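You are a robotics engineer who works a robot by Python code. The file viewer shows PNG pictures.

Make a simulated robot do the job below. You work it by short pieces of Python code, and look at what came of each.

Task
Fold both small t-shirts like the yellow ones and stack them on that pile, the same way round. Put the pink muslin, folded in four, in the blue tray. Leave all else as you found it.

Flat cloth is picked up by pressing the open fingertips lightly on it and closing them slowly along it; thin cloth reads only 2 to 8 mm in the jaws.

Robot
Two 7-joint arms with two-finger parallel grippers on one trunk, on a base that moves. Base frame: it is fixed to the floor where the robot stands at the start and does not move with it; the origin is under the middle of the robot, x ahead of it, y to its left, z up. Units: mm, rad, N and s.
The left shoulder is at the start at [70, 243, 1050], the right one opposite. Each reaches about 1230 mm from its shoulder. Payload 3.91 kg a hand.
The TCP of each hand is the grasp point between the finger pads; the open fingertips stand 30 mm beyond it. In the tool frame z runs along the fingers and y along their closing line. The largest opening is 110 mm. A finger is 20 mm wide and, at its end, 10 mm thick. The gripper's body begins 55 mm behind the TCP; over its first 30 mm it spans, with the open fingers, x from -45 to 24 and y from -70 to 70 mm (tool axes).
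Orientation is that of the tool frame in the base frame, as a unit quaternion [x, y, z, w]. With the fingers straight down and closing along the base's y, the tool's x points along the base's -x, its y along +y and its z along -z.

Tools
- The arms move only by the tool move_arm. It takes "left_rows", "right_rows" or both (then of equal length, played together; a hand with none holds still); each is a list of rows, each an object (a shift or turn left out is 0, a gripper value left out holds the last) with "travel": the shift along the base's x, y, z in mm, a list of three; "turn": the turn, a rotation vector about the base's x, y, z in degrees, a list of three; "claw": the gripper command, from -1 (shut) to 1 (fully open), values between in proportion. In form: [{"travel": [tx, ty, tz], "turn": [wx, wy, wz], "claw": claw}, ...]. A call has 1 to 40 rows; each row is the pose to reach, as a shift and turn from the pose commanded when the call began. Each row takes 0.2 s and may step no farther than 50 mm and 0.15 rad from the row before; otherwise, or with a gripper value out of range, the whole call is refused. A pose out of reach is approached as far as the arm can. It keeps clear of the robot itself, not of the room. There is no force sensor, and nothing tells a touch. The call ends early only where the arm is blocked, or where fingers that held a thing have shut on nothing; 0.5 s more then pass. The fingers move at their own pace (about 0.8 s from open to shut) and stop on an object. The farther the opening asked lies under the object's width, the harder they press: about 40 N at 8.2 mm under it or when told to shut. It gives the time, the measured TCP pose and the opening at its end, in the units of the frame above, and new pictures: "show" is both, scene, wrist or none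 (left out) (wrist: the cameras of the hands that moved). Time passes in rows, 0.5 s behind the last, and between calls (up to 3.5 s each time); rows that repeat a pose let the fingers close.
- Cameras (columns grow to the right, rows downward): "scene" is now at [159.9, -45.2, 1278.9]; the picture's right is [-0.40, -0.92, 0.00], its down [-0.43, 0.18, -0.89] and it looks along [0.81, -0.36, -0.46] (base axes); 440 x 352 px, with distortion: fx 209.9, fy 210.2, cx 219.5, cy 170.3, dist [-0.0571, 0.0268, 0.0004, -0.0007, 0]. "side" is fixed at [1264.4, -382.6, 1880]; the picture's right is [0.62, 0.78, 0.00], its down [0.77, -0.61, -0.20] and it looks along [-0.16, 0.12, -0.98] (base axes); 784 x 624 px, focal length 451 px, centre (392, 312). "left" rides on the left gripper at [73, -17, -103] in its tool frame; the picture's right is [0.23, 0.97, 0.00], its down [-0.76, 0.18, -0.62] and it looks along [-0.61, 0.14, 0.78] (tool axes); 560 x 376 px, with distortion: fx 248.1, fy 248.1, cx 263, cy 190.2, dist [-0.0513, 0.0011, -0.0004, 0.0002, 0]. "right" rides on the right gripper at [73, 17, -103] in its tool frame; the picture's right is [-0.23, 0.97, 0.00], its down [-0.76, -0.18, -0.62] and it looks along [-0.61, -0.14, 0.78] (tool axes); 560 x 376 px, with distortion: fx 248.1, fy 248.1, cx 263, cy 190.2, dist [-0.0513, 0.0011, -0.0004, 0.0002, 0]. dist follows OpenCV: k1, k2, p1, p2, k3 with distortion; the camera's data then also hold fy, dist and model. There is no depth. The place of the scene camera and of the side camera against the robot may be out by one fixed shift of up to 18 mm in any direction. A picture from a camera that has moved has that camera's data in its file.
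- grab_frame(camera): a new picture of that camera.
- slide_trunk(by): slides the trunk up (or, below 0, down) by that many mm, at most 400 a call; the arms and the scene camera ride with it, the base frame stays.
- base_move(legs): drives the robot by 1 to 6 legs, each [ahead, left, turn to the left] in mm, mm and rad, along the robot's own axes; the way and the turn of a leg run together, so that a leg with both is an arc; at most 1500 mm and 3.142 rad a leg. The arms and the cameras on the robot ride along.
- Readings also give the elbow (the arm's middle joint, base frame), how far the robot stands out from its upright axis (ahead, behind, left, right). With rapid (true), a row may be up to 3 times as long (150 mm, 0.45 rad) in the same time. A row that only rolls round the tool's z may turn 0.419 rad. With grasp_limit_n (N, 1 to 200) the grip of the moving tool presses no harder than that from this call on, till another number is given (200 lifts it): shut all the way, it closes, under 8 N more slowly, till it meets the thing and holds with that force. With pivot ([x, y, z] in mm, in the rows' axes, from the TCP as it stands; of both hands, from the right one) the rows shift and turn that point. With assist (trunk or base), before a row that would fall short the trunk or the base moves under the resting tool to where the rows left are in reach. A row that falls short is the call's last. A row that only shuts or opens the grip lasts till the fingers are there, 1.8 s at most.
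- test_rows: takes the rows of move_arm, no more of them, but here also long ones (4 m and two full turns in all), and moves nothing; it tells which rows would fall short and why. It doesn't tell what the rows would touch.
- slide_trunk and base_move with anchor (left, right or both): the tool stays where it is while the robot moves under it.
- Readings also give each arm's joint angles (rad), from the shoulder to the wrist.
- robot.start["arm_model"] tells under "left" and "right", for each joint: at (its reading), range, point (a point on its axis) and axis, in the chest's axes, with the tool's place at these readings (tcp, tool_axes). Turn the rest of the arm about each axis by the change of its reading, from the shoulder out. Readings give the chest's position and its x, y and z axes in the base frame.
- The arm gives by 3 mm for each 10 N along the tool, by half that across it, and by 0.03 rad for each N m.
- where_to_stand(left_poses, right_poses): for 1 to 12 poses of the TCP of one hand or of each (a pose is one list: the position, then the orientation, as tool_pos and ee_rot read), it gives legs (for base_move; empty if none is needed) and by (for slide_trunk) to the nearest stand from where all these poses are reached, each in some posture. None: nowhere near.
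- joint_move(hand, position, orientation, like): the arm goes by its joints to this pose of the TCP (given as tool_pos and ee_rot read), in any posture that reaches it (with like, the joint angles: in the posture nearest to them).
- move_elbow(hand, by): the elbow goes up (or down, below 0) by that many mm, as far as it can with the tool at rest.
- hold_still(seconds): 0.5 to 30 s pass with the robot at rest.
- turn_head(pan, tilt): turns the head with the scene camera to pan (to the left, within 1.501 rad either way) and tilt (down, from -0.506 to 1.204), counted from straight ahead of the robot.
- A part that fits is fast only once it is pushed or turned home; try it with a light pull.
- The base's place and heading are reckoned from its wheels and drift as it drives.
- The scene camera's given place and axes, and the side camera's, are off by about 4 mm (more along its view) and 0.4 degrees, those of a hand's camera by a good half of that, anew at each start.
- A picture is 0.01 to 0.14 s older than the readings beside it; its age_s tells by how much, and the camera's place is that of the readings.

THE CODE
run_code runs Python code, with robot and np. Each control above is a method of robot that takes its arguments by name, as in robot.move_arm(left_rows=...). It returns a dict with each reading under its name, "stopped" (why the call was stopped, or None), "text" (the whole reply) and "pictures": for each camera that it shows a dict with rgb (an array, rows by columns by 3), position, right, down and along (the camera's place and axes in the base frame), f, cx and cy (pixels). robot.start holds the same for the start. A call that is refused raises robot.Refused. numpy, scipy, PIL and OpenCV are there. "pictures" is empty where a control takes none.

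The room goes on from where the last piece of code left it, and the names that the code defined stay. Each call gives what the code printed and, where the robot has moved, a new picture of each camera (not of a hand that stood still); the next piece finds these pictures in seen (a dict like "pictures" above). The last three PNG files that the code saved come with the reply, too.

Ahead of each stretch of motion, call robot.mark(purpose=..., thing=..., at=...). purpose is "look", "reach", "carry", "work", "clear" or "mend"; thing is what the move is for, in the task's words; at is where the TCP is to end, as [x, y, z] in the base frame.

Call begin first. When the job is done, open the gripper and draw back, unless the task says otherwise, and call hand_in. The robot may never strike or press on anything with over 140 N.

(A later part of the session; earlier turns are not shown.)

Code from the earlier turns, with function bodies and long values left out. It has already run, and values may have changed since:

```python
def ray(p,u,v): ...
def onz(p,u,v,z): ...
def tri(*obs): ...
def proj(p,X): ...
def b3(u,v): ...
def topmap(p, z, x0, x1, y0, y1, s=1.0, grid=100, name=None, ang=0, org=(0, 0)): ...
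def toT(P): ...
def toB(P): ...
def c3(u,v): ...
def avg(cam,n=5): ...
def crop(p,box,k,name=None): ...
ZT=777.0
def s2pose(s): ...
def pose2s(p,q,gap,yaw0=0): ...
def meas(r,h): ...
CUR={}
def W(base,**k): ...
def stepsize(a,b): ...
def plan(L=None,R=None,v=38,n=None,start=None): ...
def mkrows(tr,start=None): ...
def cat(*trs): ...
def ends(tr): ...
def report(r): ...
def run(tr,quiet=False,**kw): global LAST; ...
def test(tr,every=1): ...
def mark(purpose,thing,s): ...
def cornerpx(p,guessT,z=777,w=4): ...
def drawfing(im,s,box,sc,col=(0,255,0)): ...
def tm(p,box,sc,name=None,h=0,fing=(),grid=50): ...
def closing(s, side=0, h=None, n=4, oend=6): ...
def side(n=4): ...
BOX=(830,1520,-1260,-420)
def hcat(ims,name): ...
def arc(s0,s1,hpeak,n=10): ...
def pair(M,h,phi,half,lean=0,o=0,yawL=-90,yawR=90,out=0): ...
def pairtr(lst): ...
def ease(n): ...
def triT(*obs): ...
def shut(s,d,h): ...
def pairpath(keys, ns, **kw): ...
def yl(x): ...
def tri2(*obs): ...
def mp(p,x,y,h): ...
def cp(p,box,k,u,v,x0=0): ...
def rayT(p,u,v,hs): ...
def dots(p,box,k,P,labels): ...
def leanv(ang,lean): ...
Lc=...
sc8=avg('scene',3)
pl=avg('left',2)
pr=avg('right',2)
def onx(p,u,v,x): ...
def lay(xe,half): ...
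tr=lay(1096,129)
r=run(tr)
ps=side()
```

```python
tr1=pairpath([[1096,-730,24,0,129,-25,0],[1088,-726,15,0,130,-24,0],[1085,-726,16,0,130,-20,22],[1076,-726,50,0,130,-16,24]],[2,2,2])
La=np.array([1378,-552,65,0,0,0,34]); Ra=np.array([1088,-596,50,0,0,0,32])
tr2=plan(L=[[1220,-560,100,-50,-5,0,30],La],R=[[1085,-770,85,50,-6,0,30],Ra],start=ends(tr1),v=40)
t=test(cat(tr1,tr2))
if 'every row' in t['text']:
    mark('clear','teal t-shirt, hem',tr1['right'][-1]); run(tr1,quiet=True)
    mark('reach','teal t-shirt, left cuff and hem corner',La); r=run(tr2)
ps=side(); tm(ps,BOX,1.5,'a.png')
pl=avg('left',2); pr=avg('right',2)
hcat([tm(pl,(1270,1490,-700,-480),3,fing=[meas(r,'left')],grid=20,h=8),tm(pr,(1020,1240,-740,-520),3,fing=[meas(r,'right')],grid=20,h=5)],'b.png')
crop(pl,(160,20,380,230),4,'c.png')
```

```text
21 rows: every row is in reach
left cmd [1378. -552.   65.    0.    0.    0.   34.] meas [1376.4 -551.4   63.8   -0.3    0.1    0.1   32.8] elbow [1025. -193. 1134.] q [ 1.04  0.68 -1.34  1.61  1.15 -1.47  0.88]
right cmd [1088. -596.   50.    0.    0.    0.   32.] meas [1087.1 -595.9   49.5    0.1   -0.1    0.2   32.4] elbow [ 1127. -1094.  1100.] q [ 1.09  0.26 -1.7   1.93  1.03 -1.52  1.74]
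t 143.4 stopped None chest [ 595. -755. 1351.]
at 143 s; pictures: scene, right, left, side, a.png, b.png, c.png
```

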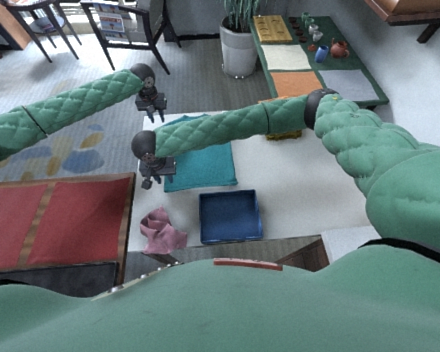

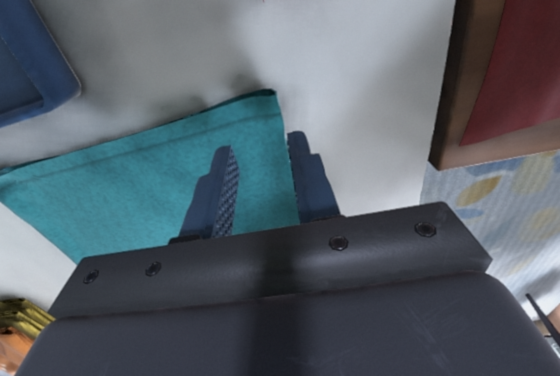

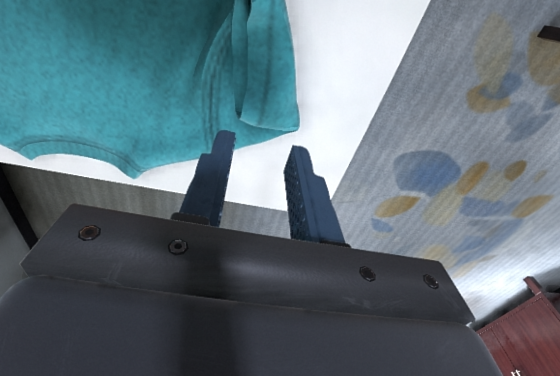

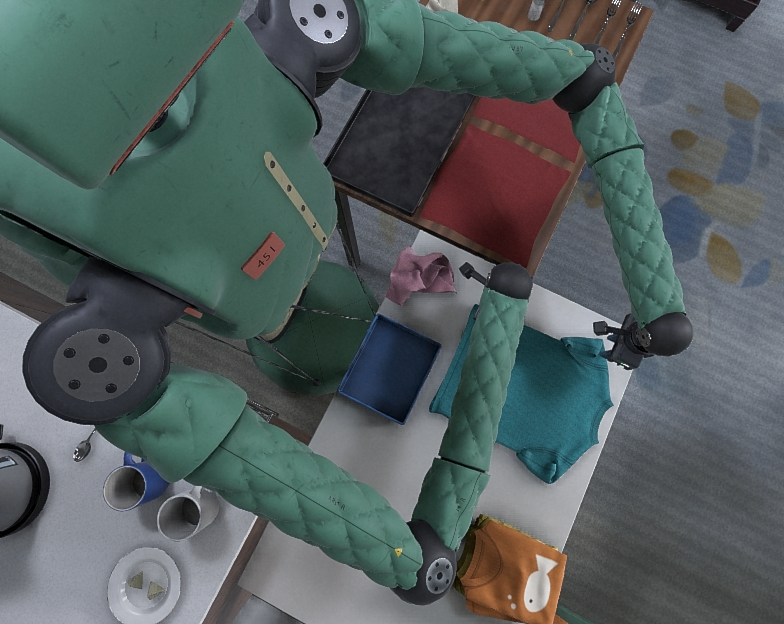

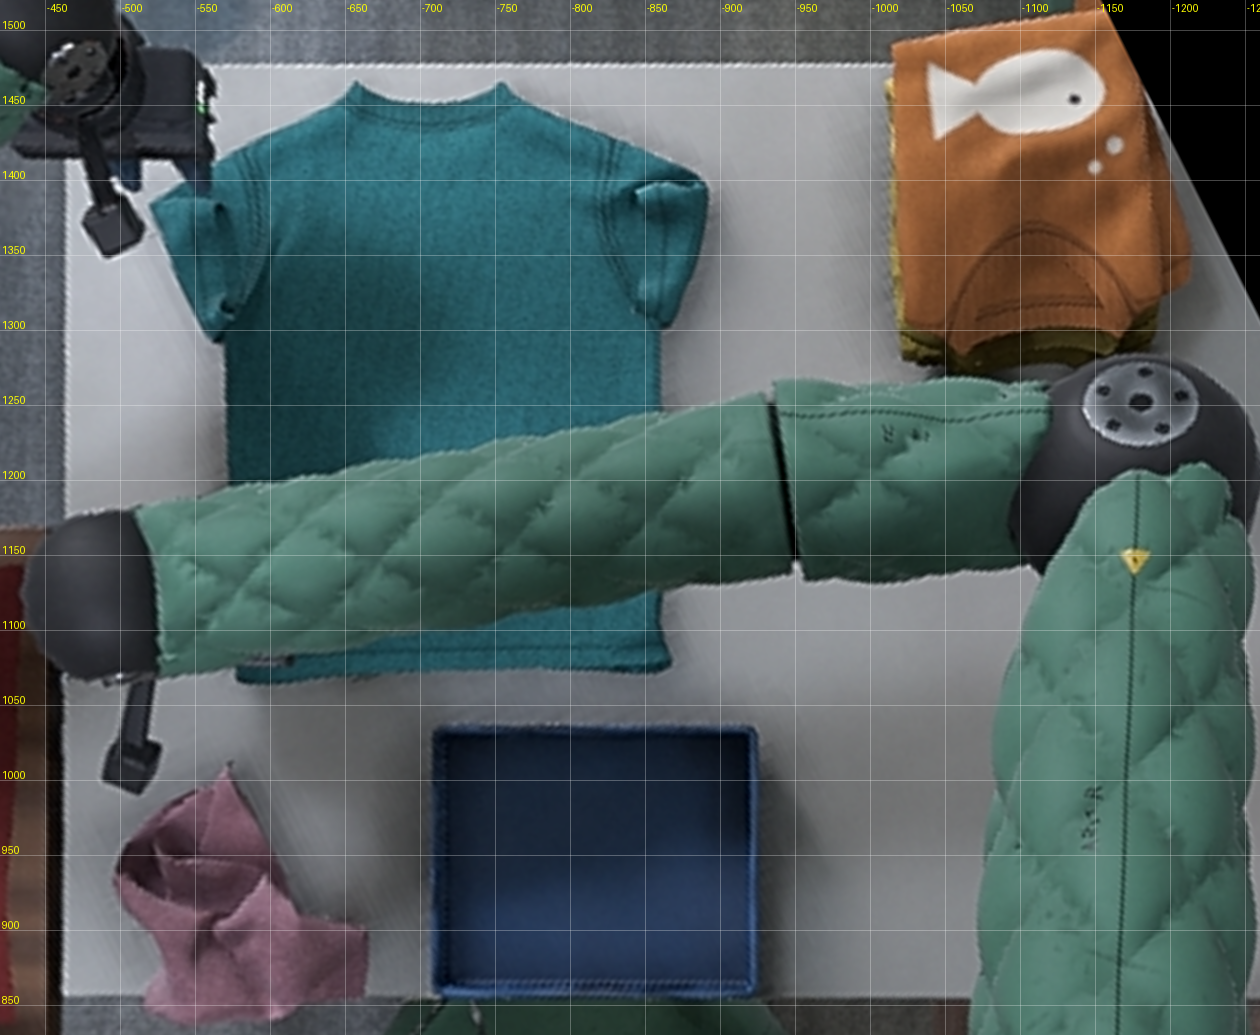

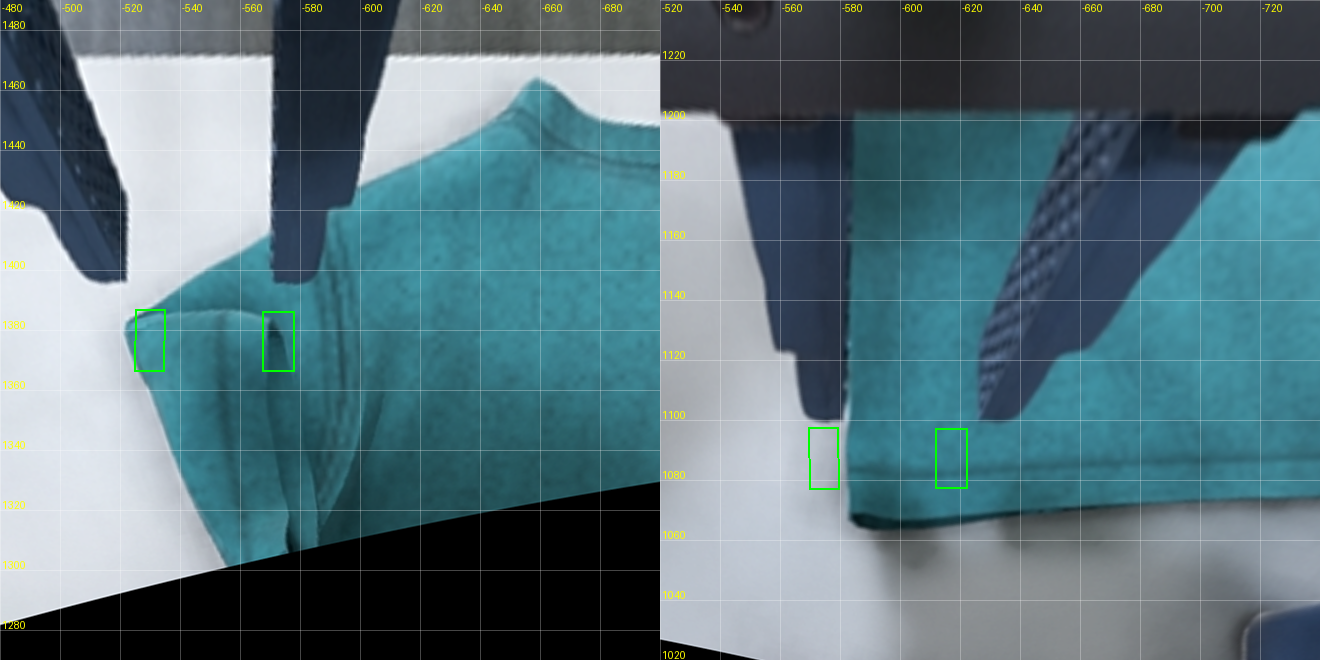

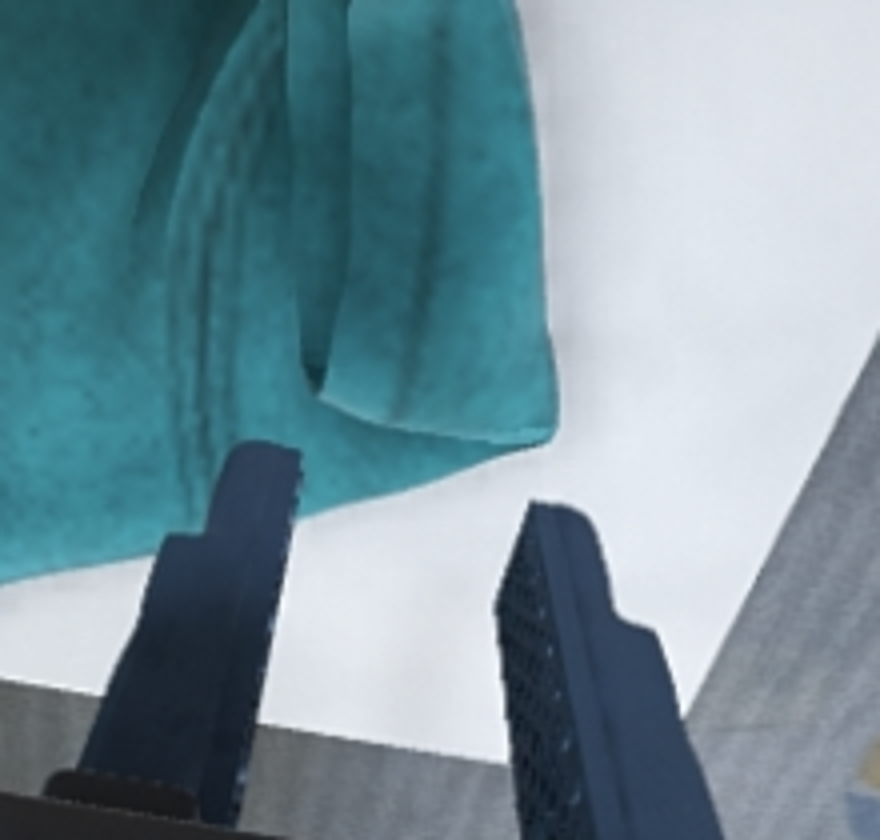

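```python
Lg=np.array([1372,-563,6.5,0,0,0,36]); Rg=np.array([1081,-602,1,0,0,0,27])
mark('reach','teal t-shirt, left cuff and hem corner',Lg)
r=run(plan(L=[W(Lg,h=24),Lg],R=[W(Rg,h=14),Rg],n=[2,2]))
mark('work','pinch the teal t-shirt at cuff and hem',Lg)
r=run({'left':np.array([W(Lg,dy=4,o=28),W(Lg,dy=8,o=19),W(Lg,dy=13,o=0),W(Lg,dy=13,o=0)]),
       'right':np.array([W(Rg,dy=-4,o=21),W(Rg,dy=-8,o=15),W(Rg,dy=-12,o=0),W(Rg,dy=-12,o=0)])})
pl=avg('left',2); pr=avg('right',2)
hcat([crop(pl,(160,20,380,240),3),crop(pr,(160,20,380,240),3)],'b.png')
```

```text
left cmd [1372.  -563.     6.5    0.     0.     0.    36. ] meas [1370.8 -563.1    8.2    0.1    0.     0.    35.6] elbow [1022. -211. 1107.] q [ 0.98  0.65 -1.35  1.56  1.1  -1.41  0.88]
right cmd [1081. -602.    1.    0.    0.    0.   27.] meas [1081.  -601.8    5.2    0.1   -0.1    0.2   27.4] elbow [ 1115. -1096.  1080.] q [ 1.04  0.26 -1.74  1.89  0.98 -1.47  1.72]
t 144.6 stopped None chest [ 593. -756. 1352.]
left cmd [1372.  -550.     6.5    0.     0.     0.     0. ] meas [1371.4 -549.6    7.9    0.2   -0.2   -0.3    2.5] elbow [1018. -203. 1109.] q [ 0.98  0.66 -1.35  1.56  1.1  -1.41  0.87]
right cmd [1081. -614.    1.    0.    0.    0.    0.] meas [1081.3 -612.7    5.4    0.2   -0.    -0.1    2.2] elbow [ 1113. -1109.  1081.] q [ 1.04  0.29 -1.73  1.91  0.98 -1.46  1.71]
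t 145.7 stopped None chest [ 593. -756. 1352.]
at 146 s; pictures: scene, right, left, side, b.png
```

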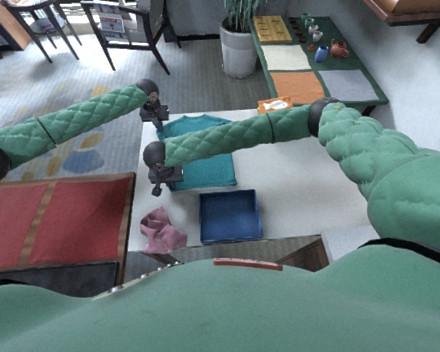

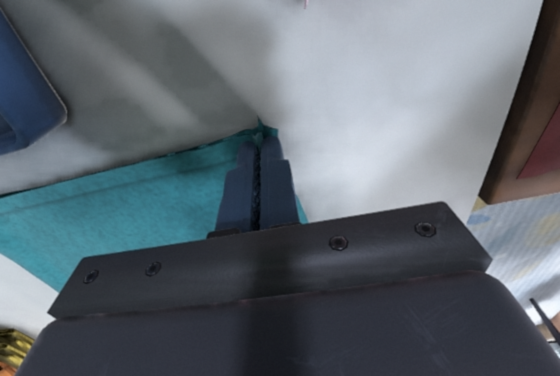

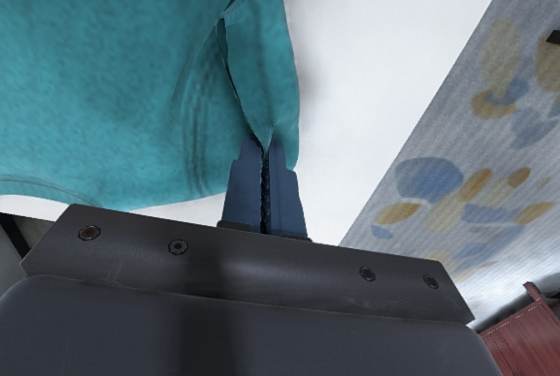

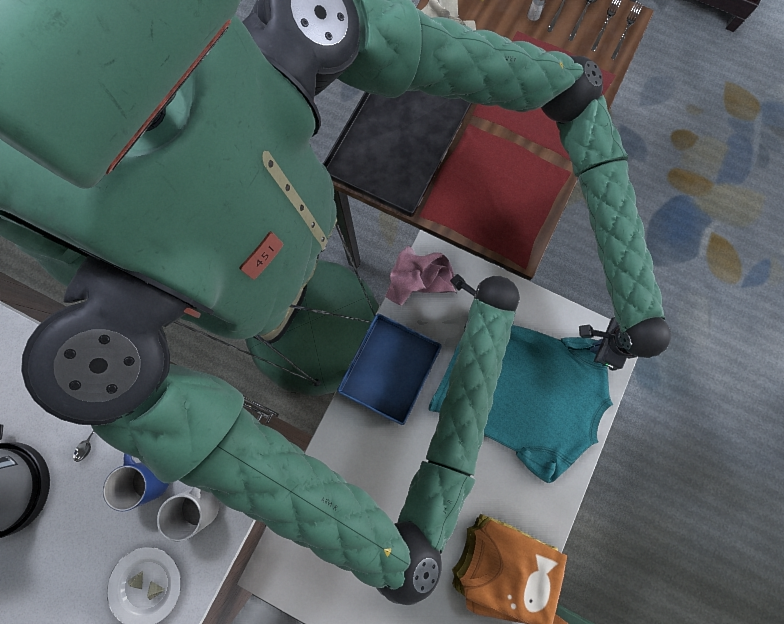

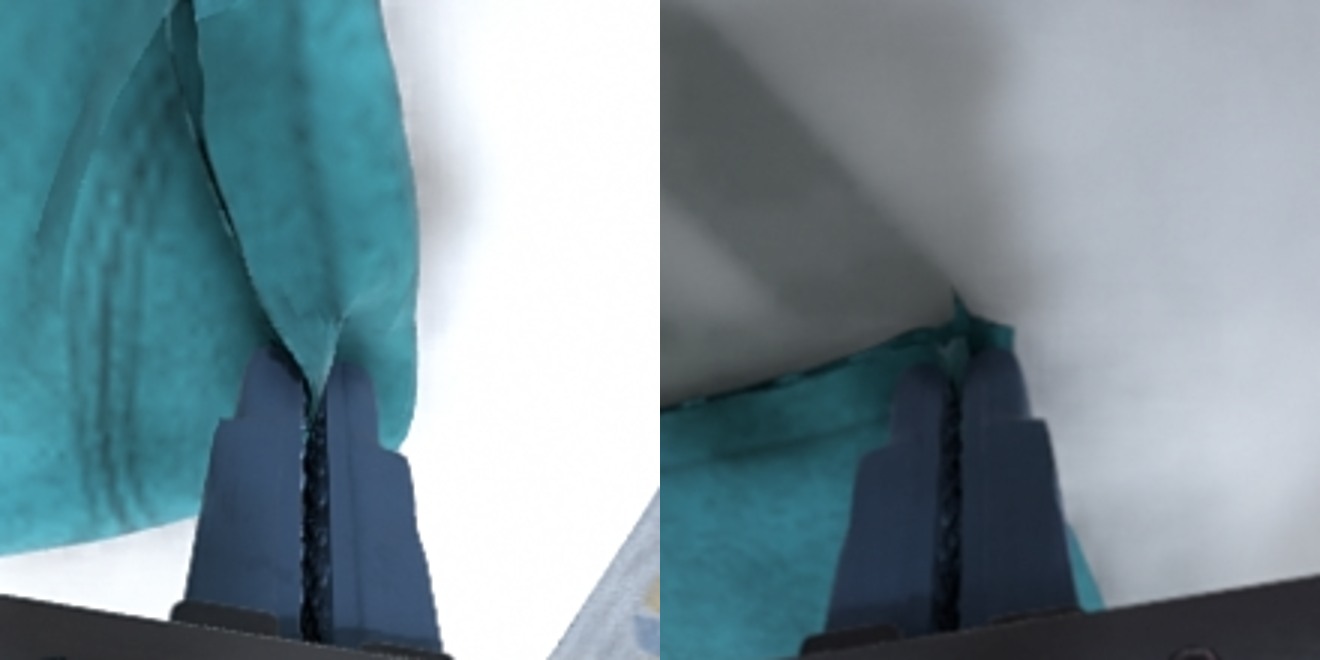

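```python
Lc,Rc=CUR['left'],CUR['right']
Lw=[W(Lc,y=-548,h=62,ly=0),W(Lc,y=-622,h=108,dx=-2,ly=-12),W(Lc,y=-705,h=72,dx=-4,ly=-22),W(Lc,y=-741,h=20,dx=-6,ly=-28)]
Rw=[W(Rc,y=-617,h=18,ly=-3),W(Rc,y=-636,h=31,ly=-15),W(Rc,y=-654,h=26,ly=-26),W(Rc,y=-662,h=18,dx=-2,ly=-32)]
tr=plan(L=Lw,R=Rw,n=[3,3,3,3]); t=test(tr)
if 'every row' in t['text']:
    mark('work','fold the left side of the teal t-shirt in',Lw[-1]); r=run(tr)
ps=side(); tm(ps,BOX,1.5,'a.png')
```

```text
12 rows: every row is in reach
left cmd [1366. -741.   20.    0.    0.  -28.    0.] meas [1364.8 -741.1   20.     0.1   -0.1  -28.1    2.5] elbow [1122. -415. 1111.] q [ 1.1   0.24 -1.57  1.36  0.93 -1.82  1.14]
right cmd [1079. -662.   18.    0.    0.  -32.    0.] meas [1078.6 -663.    17.6    0.1   -0.2  -31.9    2.2] elbow [ 1025. -1271.  1061.] q [ 0.9   0.61 -1.62  2.08  0.88 -0.91  1.53]
t 149.3 stopped None chest [ 595. -760. 1352.]
at 149 s; pictures: scene, right, left, side, a.png
```

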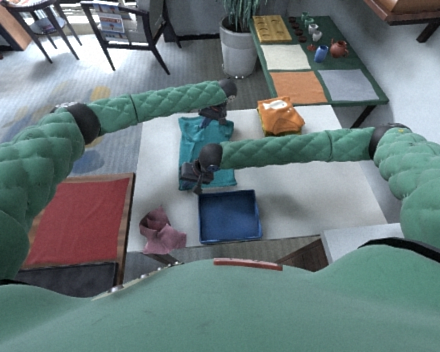

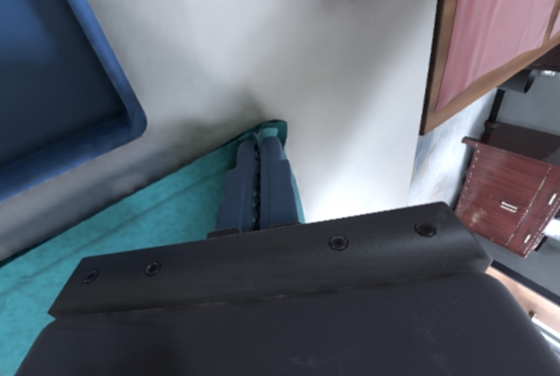

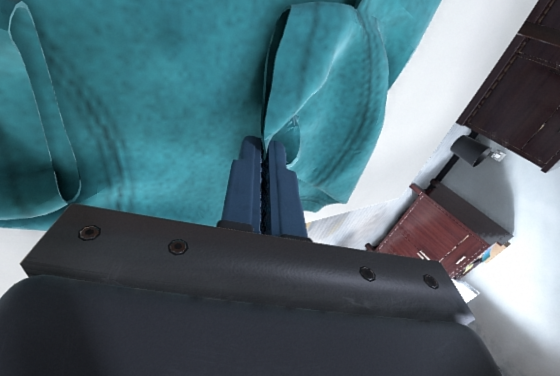

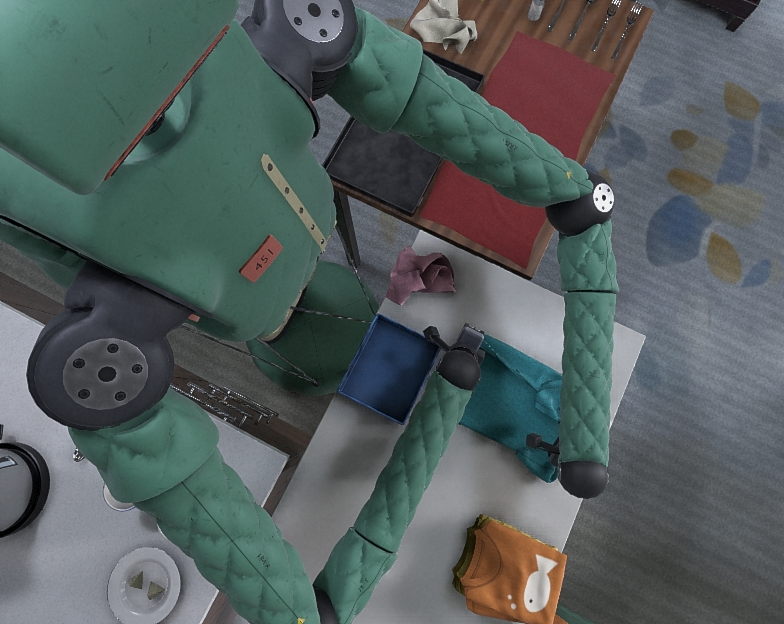

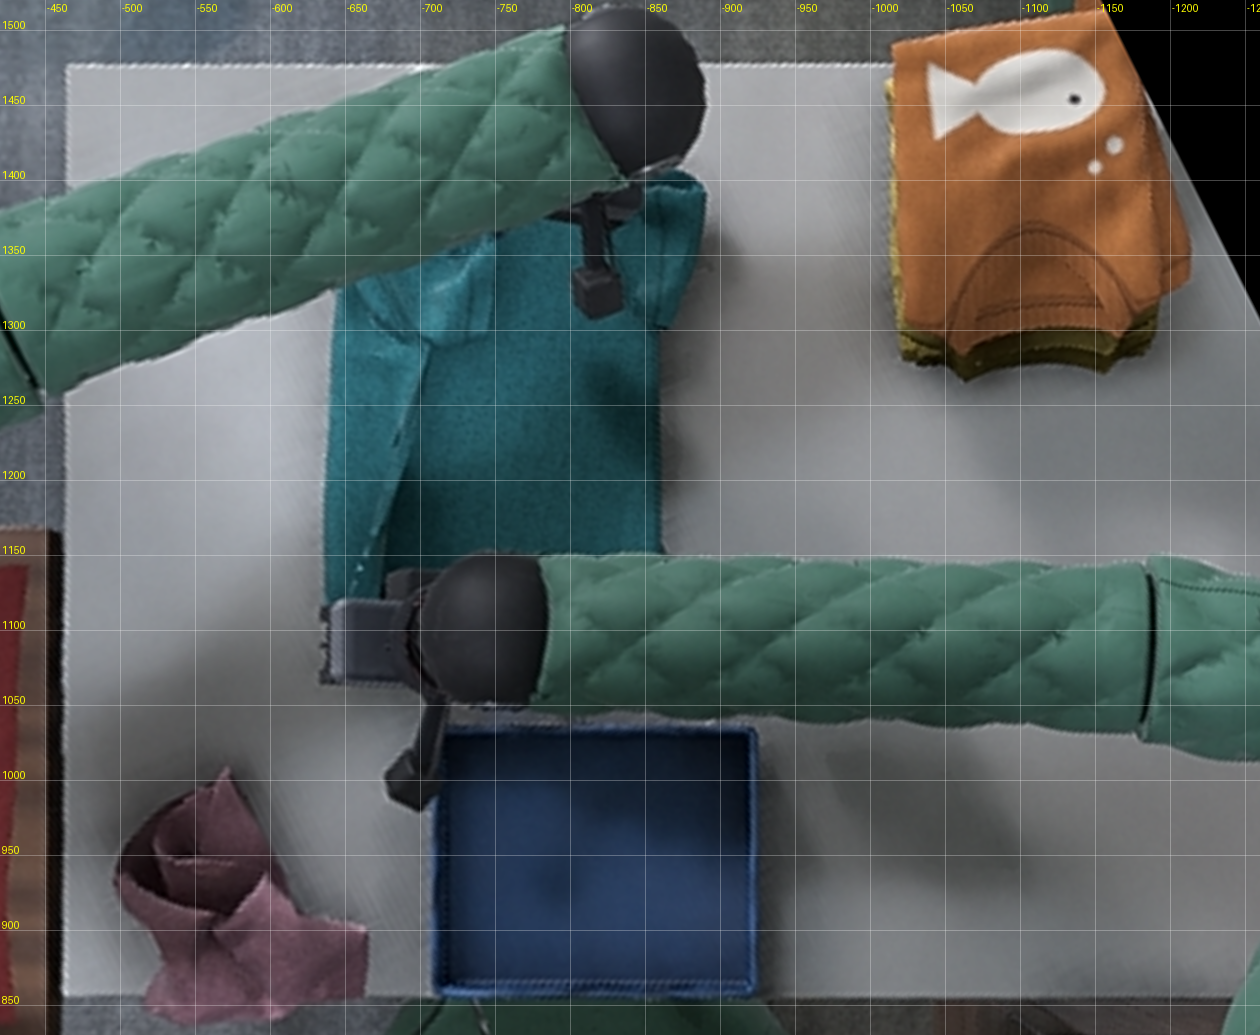

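```python
pl=avg('left',2); pr=avg('right',2); sc9=avg('scene',6)
hcat([tm(pl,(1240,1490,-900,-580),2.5,grid=20,h=8),tm(sc9,(1040,1490,-900,-580),1.8,grid=20,h=5)],'a.png')
crop(pl,(200,0,460,240),4,'b.png')
```

```text
at 150 s; pictures: a.png, b.png
```

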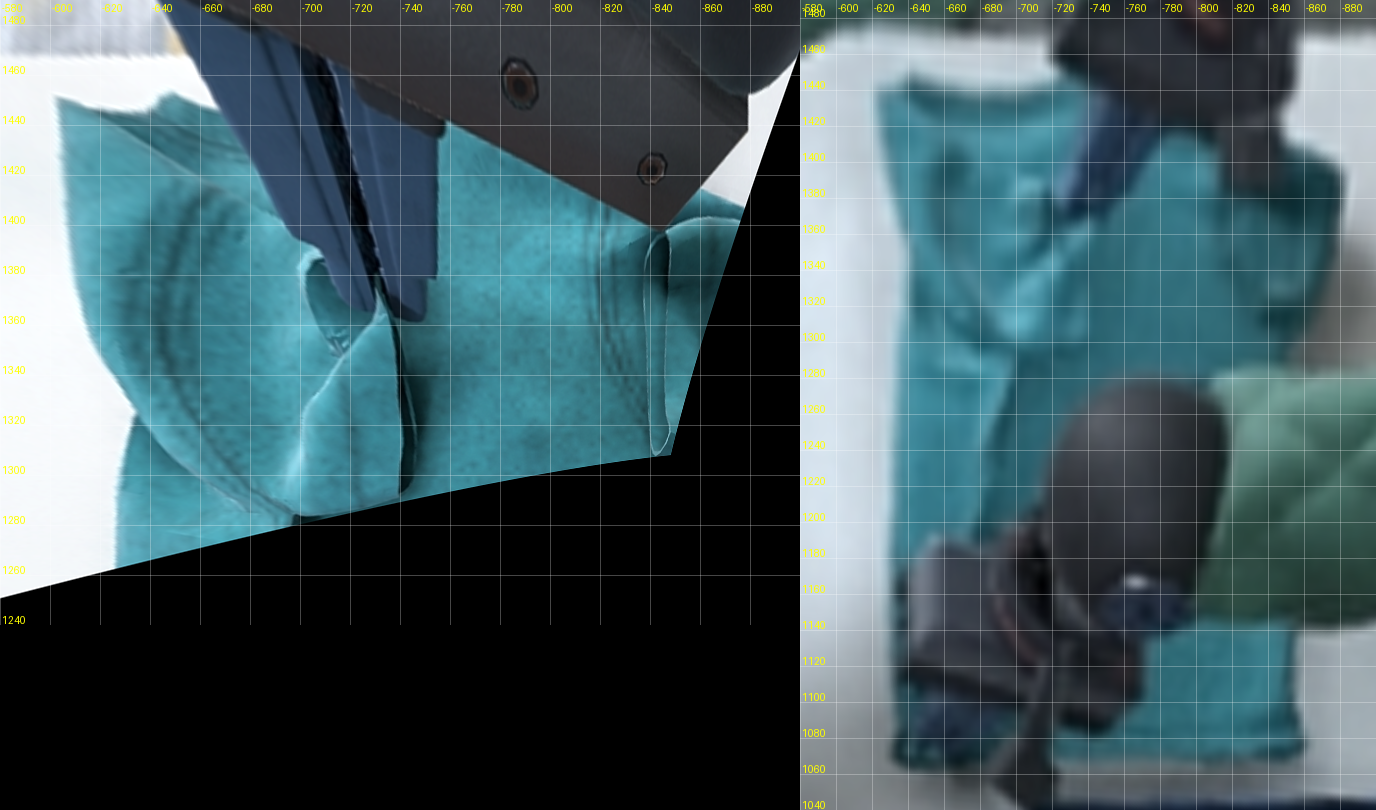

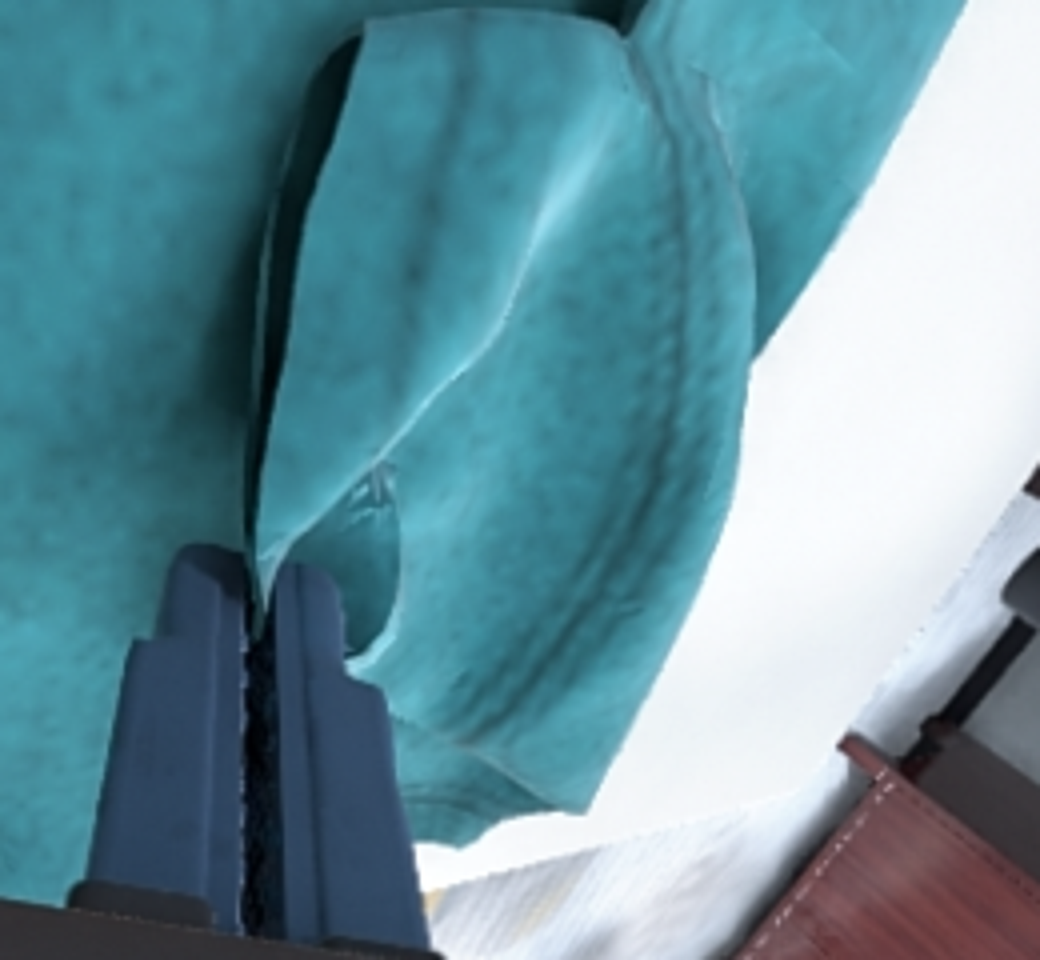

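```python
Lc,Rc=CUR['left'],CUR['right']
t1=plan(L=[W(Lc,dy=-10,h=19),W(Lc,dy=-21,o=28,ly=-16,h=23),W(Lc,dy=-50,o=28,ly=-2,h=24)],R=[W(Rc,dy=-6),W(Rc,dy=-17,o=28,ly=-18,h=21),W(Rc,dy=-50,o=28,ly=-2,h=18)],n=[1,3,3])
La=np.array([1380,-852,65,0,0,0,36]); Ra=np.array([1090,-840,50,0,0,0,28])
t2=plan(L=[W(La,x=1372,y=-812,h=62,o=32),La],R=[W(Ra,y=-760,h=50),Ra],start=ends(t1),n=[2,2])
t=test(cat(t1,t2))
if 'every row' in t['text']:
    mark('clear','teal t-shirt, left side',t1['left'][-1]); run(t1,quiet=True)
    mark('reach','teal t-shirt, right cuff and hem corner',La); r=run(t2)
ps=side(); tm(ps,BOX,1.5,'a.png')
pl=avg('left',2); pr=avg('right',2)
hcat([tm(pl,(1270,1490,-940,-600),2.5,fing=[meas(r,'left')],grid=20,h=10),tm(pr,(1020,1240,-920,-600),2.5,fing=[meas(r,'right')],grid=20,h=5)],'b.png')
crop(pl,(160,0,560,230),3,'c.png')
```

```text
11 rows: every row is in reach
left cmd [1380. -852.   65.    0.    0.    0.   36.] meas [1378.  -852.1   65.1    0.1   -0.    -0.2   34.2] elbow [1115. -417. 1098.] q [ 1.06  0.23 -1.38  1.4   1.06 -1.55  1.11]
right cmd [1090. -840.   50.    0.    0.    0.   28.] meas [1088.8 -840.6   49.9   -0.    -0.2   -0.2   28.4] elbow [ 1042. -1327.  1155.] q [ 1.11  0.73 -1.74  2.19  0.99 -1.4   1.56]
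t 152.8 stopped None chest [ 594. -763. 1351.]
at 153 s; pictures: scene, right, left, side, a.png, b.png, c.png
```

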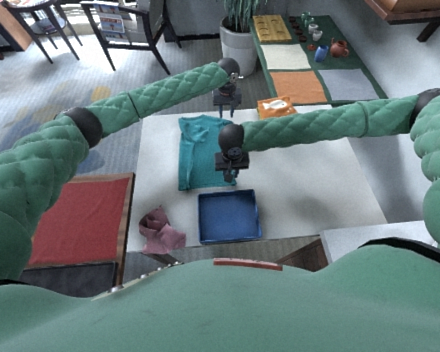

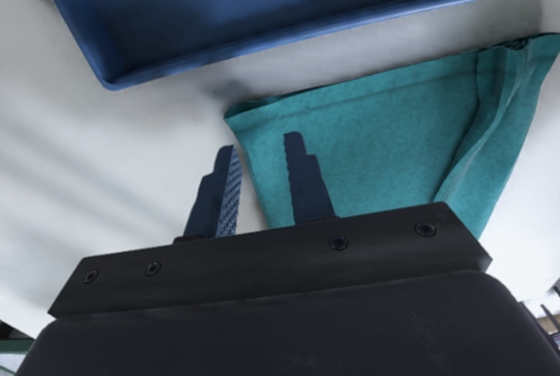

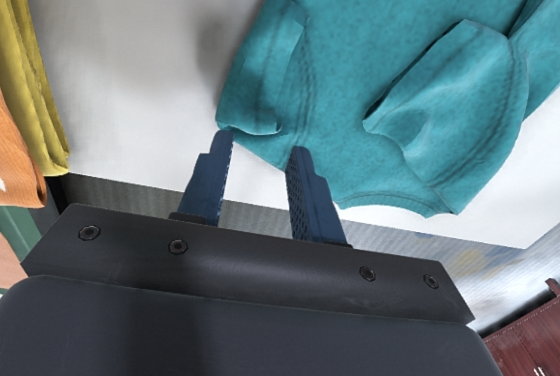

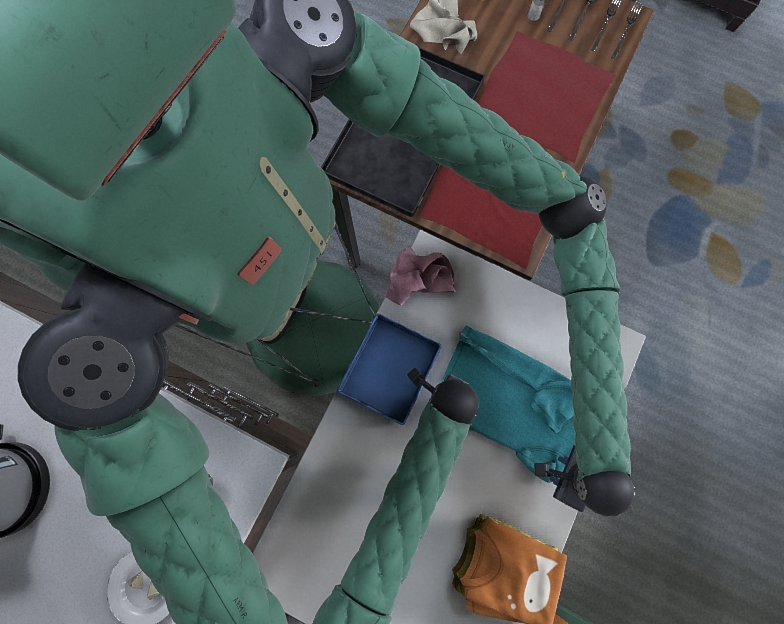

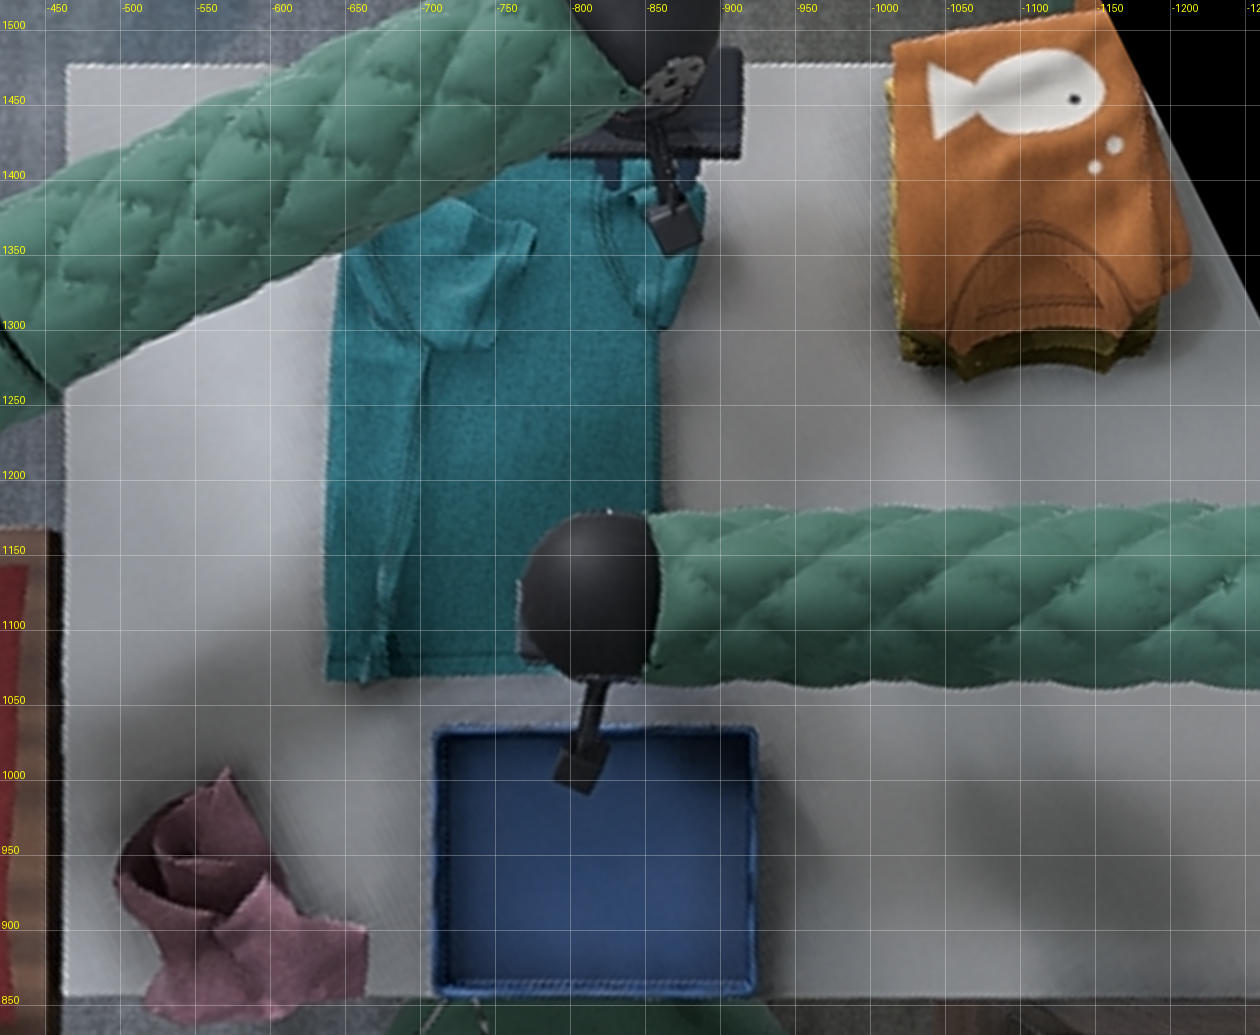

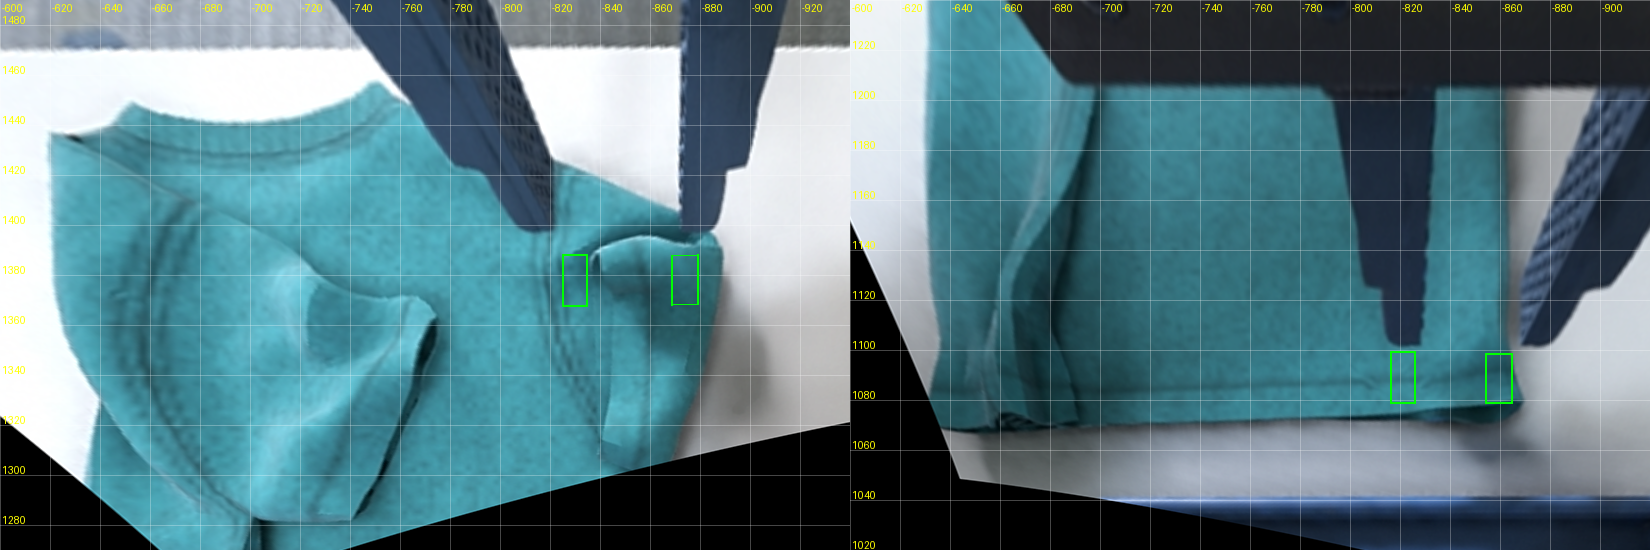

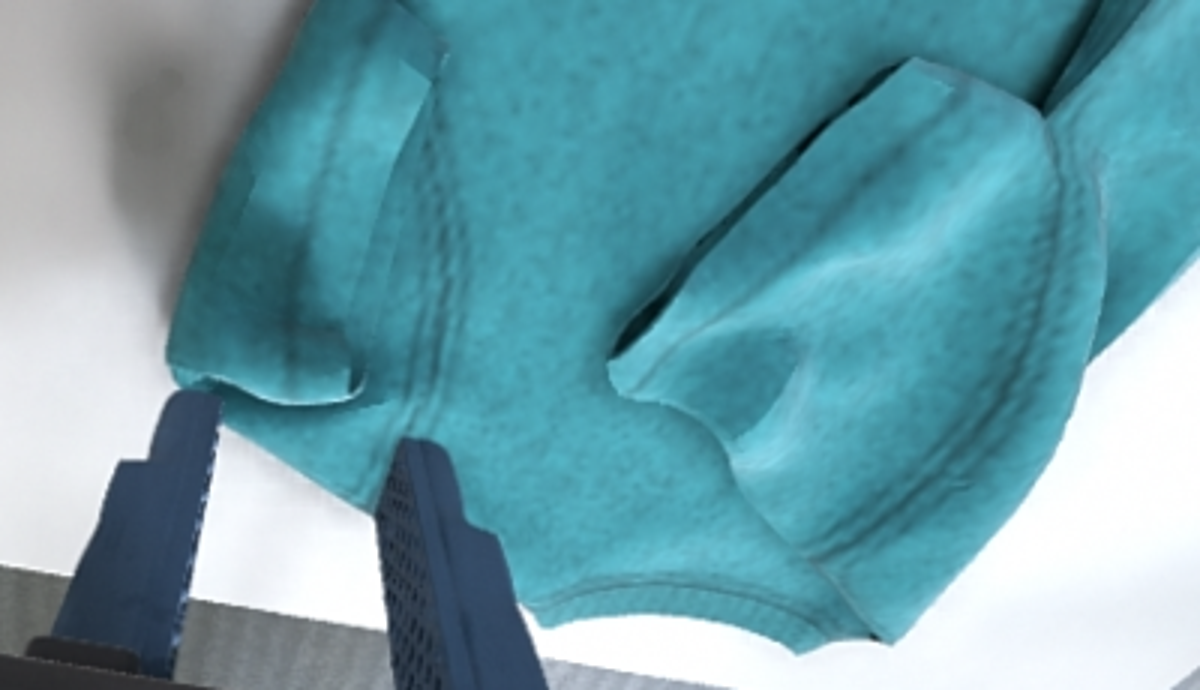

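```python
Lg=np.array([1381,-851,6.5,0,0,0,37]); Rg=np.array([1092,-858,-0.5,0,0,-7,31])
mark('reach','teal t-shirt, right cuff and hem corner',Lg)
r=run(plan(L=[W(Lg,h=26),Lg],R=[W(Rg,h=16),Rg],n=[2,2]))
mark('work','pinch the teal t-shirt at cuff and hem',Lg)
r=run({'left':np.array([W(Lg,dy=-4,o=29),W(Lg,dy=-8,o=20),W(Lg,dy=-13,o=0),W(Lg,dy=-13,o=0)]),
       'right':np.array([W(Rg,dy=5,o=23,ly=-8,h=0.5),W(Rg,dy=9,o=16,ly=-9,h=1),W(Rg,dy=14,o=0,ly=-9,h=1),W(Rg,dy=14,o=0,ly=-9,h=1)])})
pl=avg('left',1); pr=avg('right',1)
hcat([crop(pl,(160,20,380,240),3),crop(pr,(160,20,380,240),3)],'b.png')
if not r['stopped'] and min(r['left_finger_gap'],r['right_finger_gap'])>1.5:
    Lc,Rc=CUR['left'],CUR['right']
    Lw=[W(Lc,y=-866,h=62,ly=0),W(Lc,y=-797,h=110,dx=1,ly=12),W(Lc,y=-718,h=78,dx=2,ly=22),W(Lc,y=-684,h=34,dx=2,ly=28)]
    Rw=[W(Rc,y=-839,h=22,ly=-2),W(Rc,y=-808,h=41,ly=12),W(Rc,y=-780,h=31,ly=25),W(Rc,y=-768,h=18,dx=2,ly=32)]
    tr=plan(L=Lw,R=Rw,n=[3,3,3,3]); t=test(tr)
    if 'every row' in t['text']:
        mark('work','fold the right side of the teal t-shirt in',Lw[-1]); r=run(tr)
ps=side(); tm(ps,BOX,1.5,'a.png')
```

```text
left cmd [1381.  -851.     6.5    0.     0.     0.    37. ] meas [1379.2 -851.4    7.7   -0.     0.     0.    36.4] elbow [1104. -431. 1073.] q [ 1.01  0.21 -1.39  1.32  1.02 -1.48  1.07]
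right cmd [1092.  -858.    -0.5    0.     0.    -7.    31. ] meas [1091.7 -858.3    5.9   -0.     0.1   -6.4   31.3] elbow [ 1007. -1357.  1143.] q [ 1.04  0.8  -1.74  2.15  0.95 -1.23  1.47]
t 154.4 stopped None chest [ 592. -761. 1351.]
left cmd [1381.  -864.     6.5    0.     0.     0.     0. ] meas [1379.9 -863.9    7.5   -0.     0.1   -0.     2.9] elbow [1107. -441. 1076.] q [ 1.02  0.18 -1.4   1.3   1.03 -1.48  1.07]
right cmd [1092. -844.    1.    0.    0.   -9.    0.] meas [1091.7 -845.1    4.7    0.    -0.1   -8.5    2.9] elbow [ 1008. -1353.  1137.] q [ 1.03  0.79 -1.73  2.14  0.94 -1.2   1.47]
t 155.4 stopped None chest [ 593. -761. 1351.]
12 rows: every row is in reach
left cmd [1383. -684.   34.    0.    0.   28.    0.] meas [1381.5 -682.8   33.3   -0.1   -0.2   27.9    2.9] elbow [1005. -241. 1050.] q [ 0.85  0.58 -1.13  1.53  1.33 -1.19  0.73]
right cmd [1094. -768.   18.    0.    0.   32.    0.] meas [1093.4 -766.5   17.9   -0.    -0.1   32.     2.5] elbow [ 1152. -1115.  1164.] q [ 1.24  0.3  -1.97  1.92  1.18 -1.79  1.78]
t 159.0 stopped None chest [ 595. -756. 1350.]
at 159 s; pictures: scene, right, left, side, b.png, a.png
```

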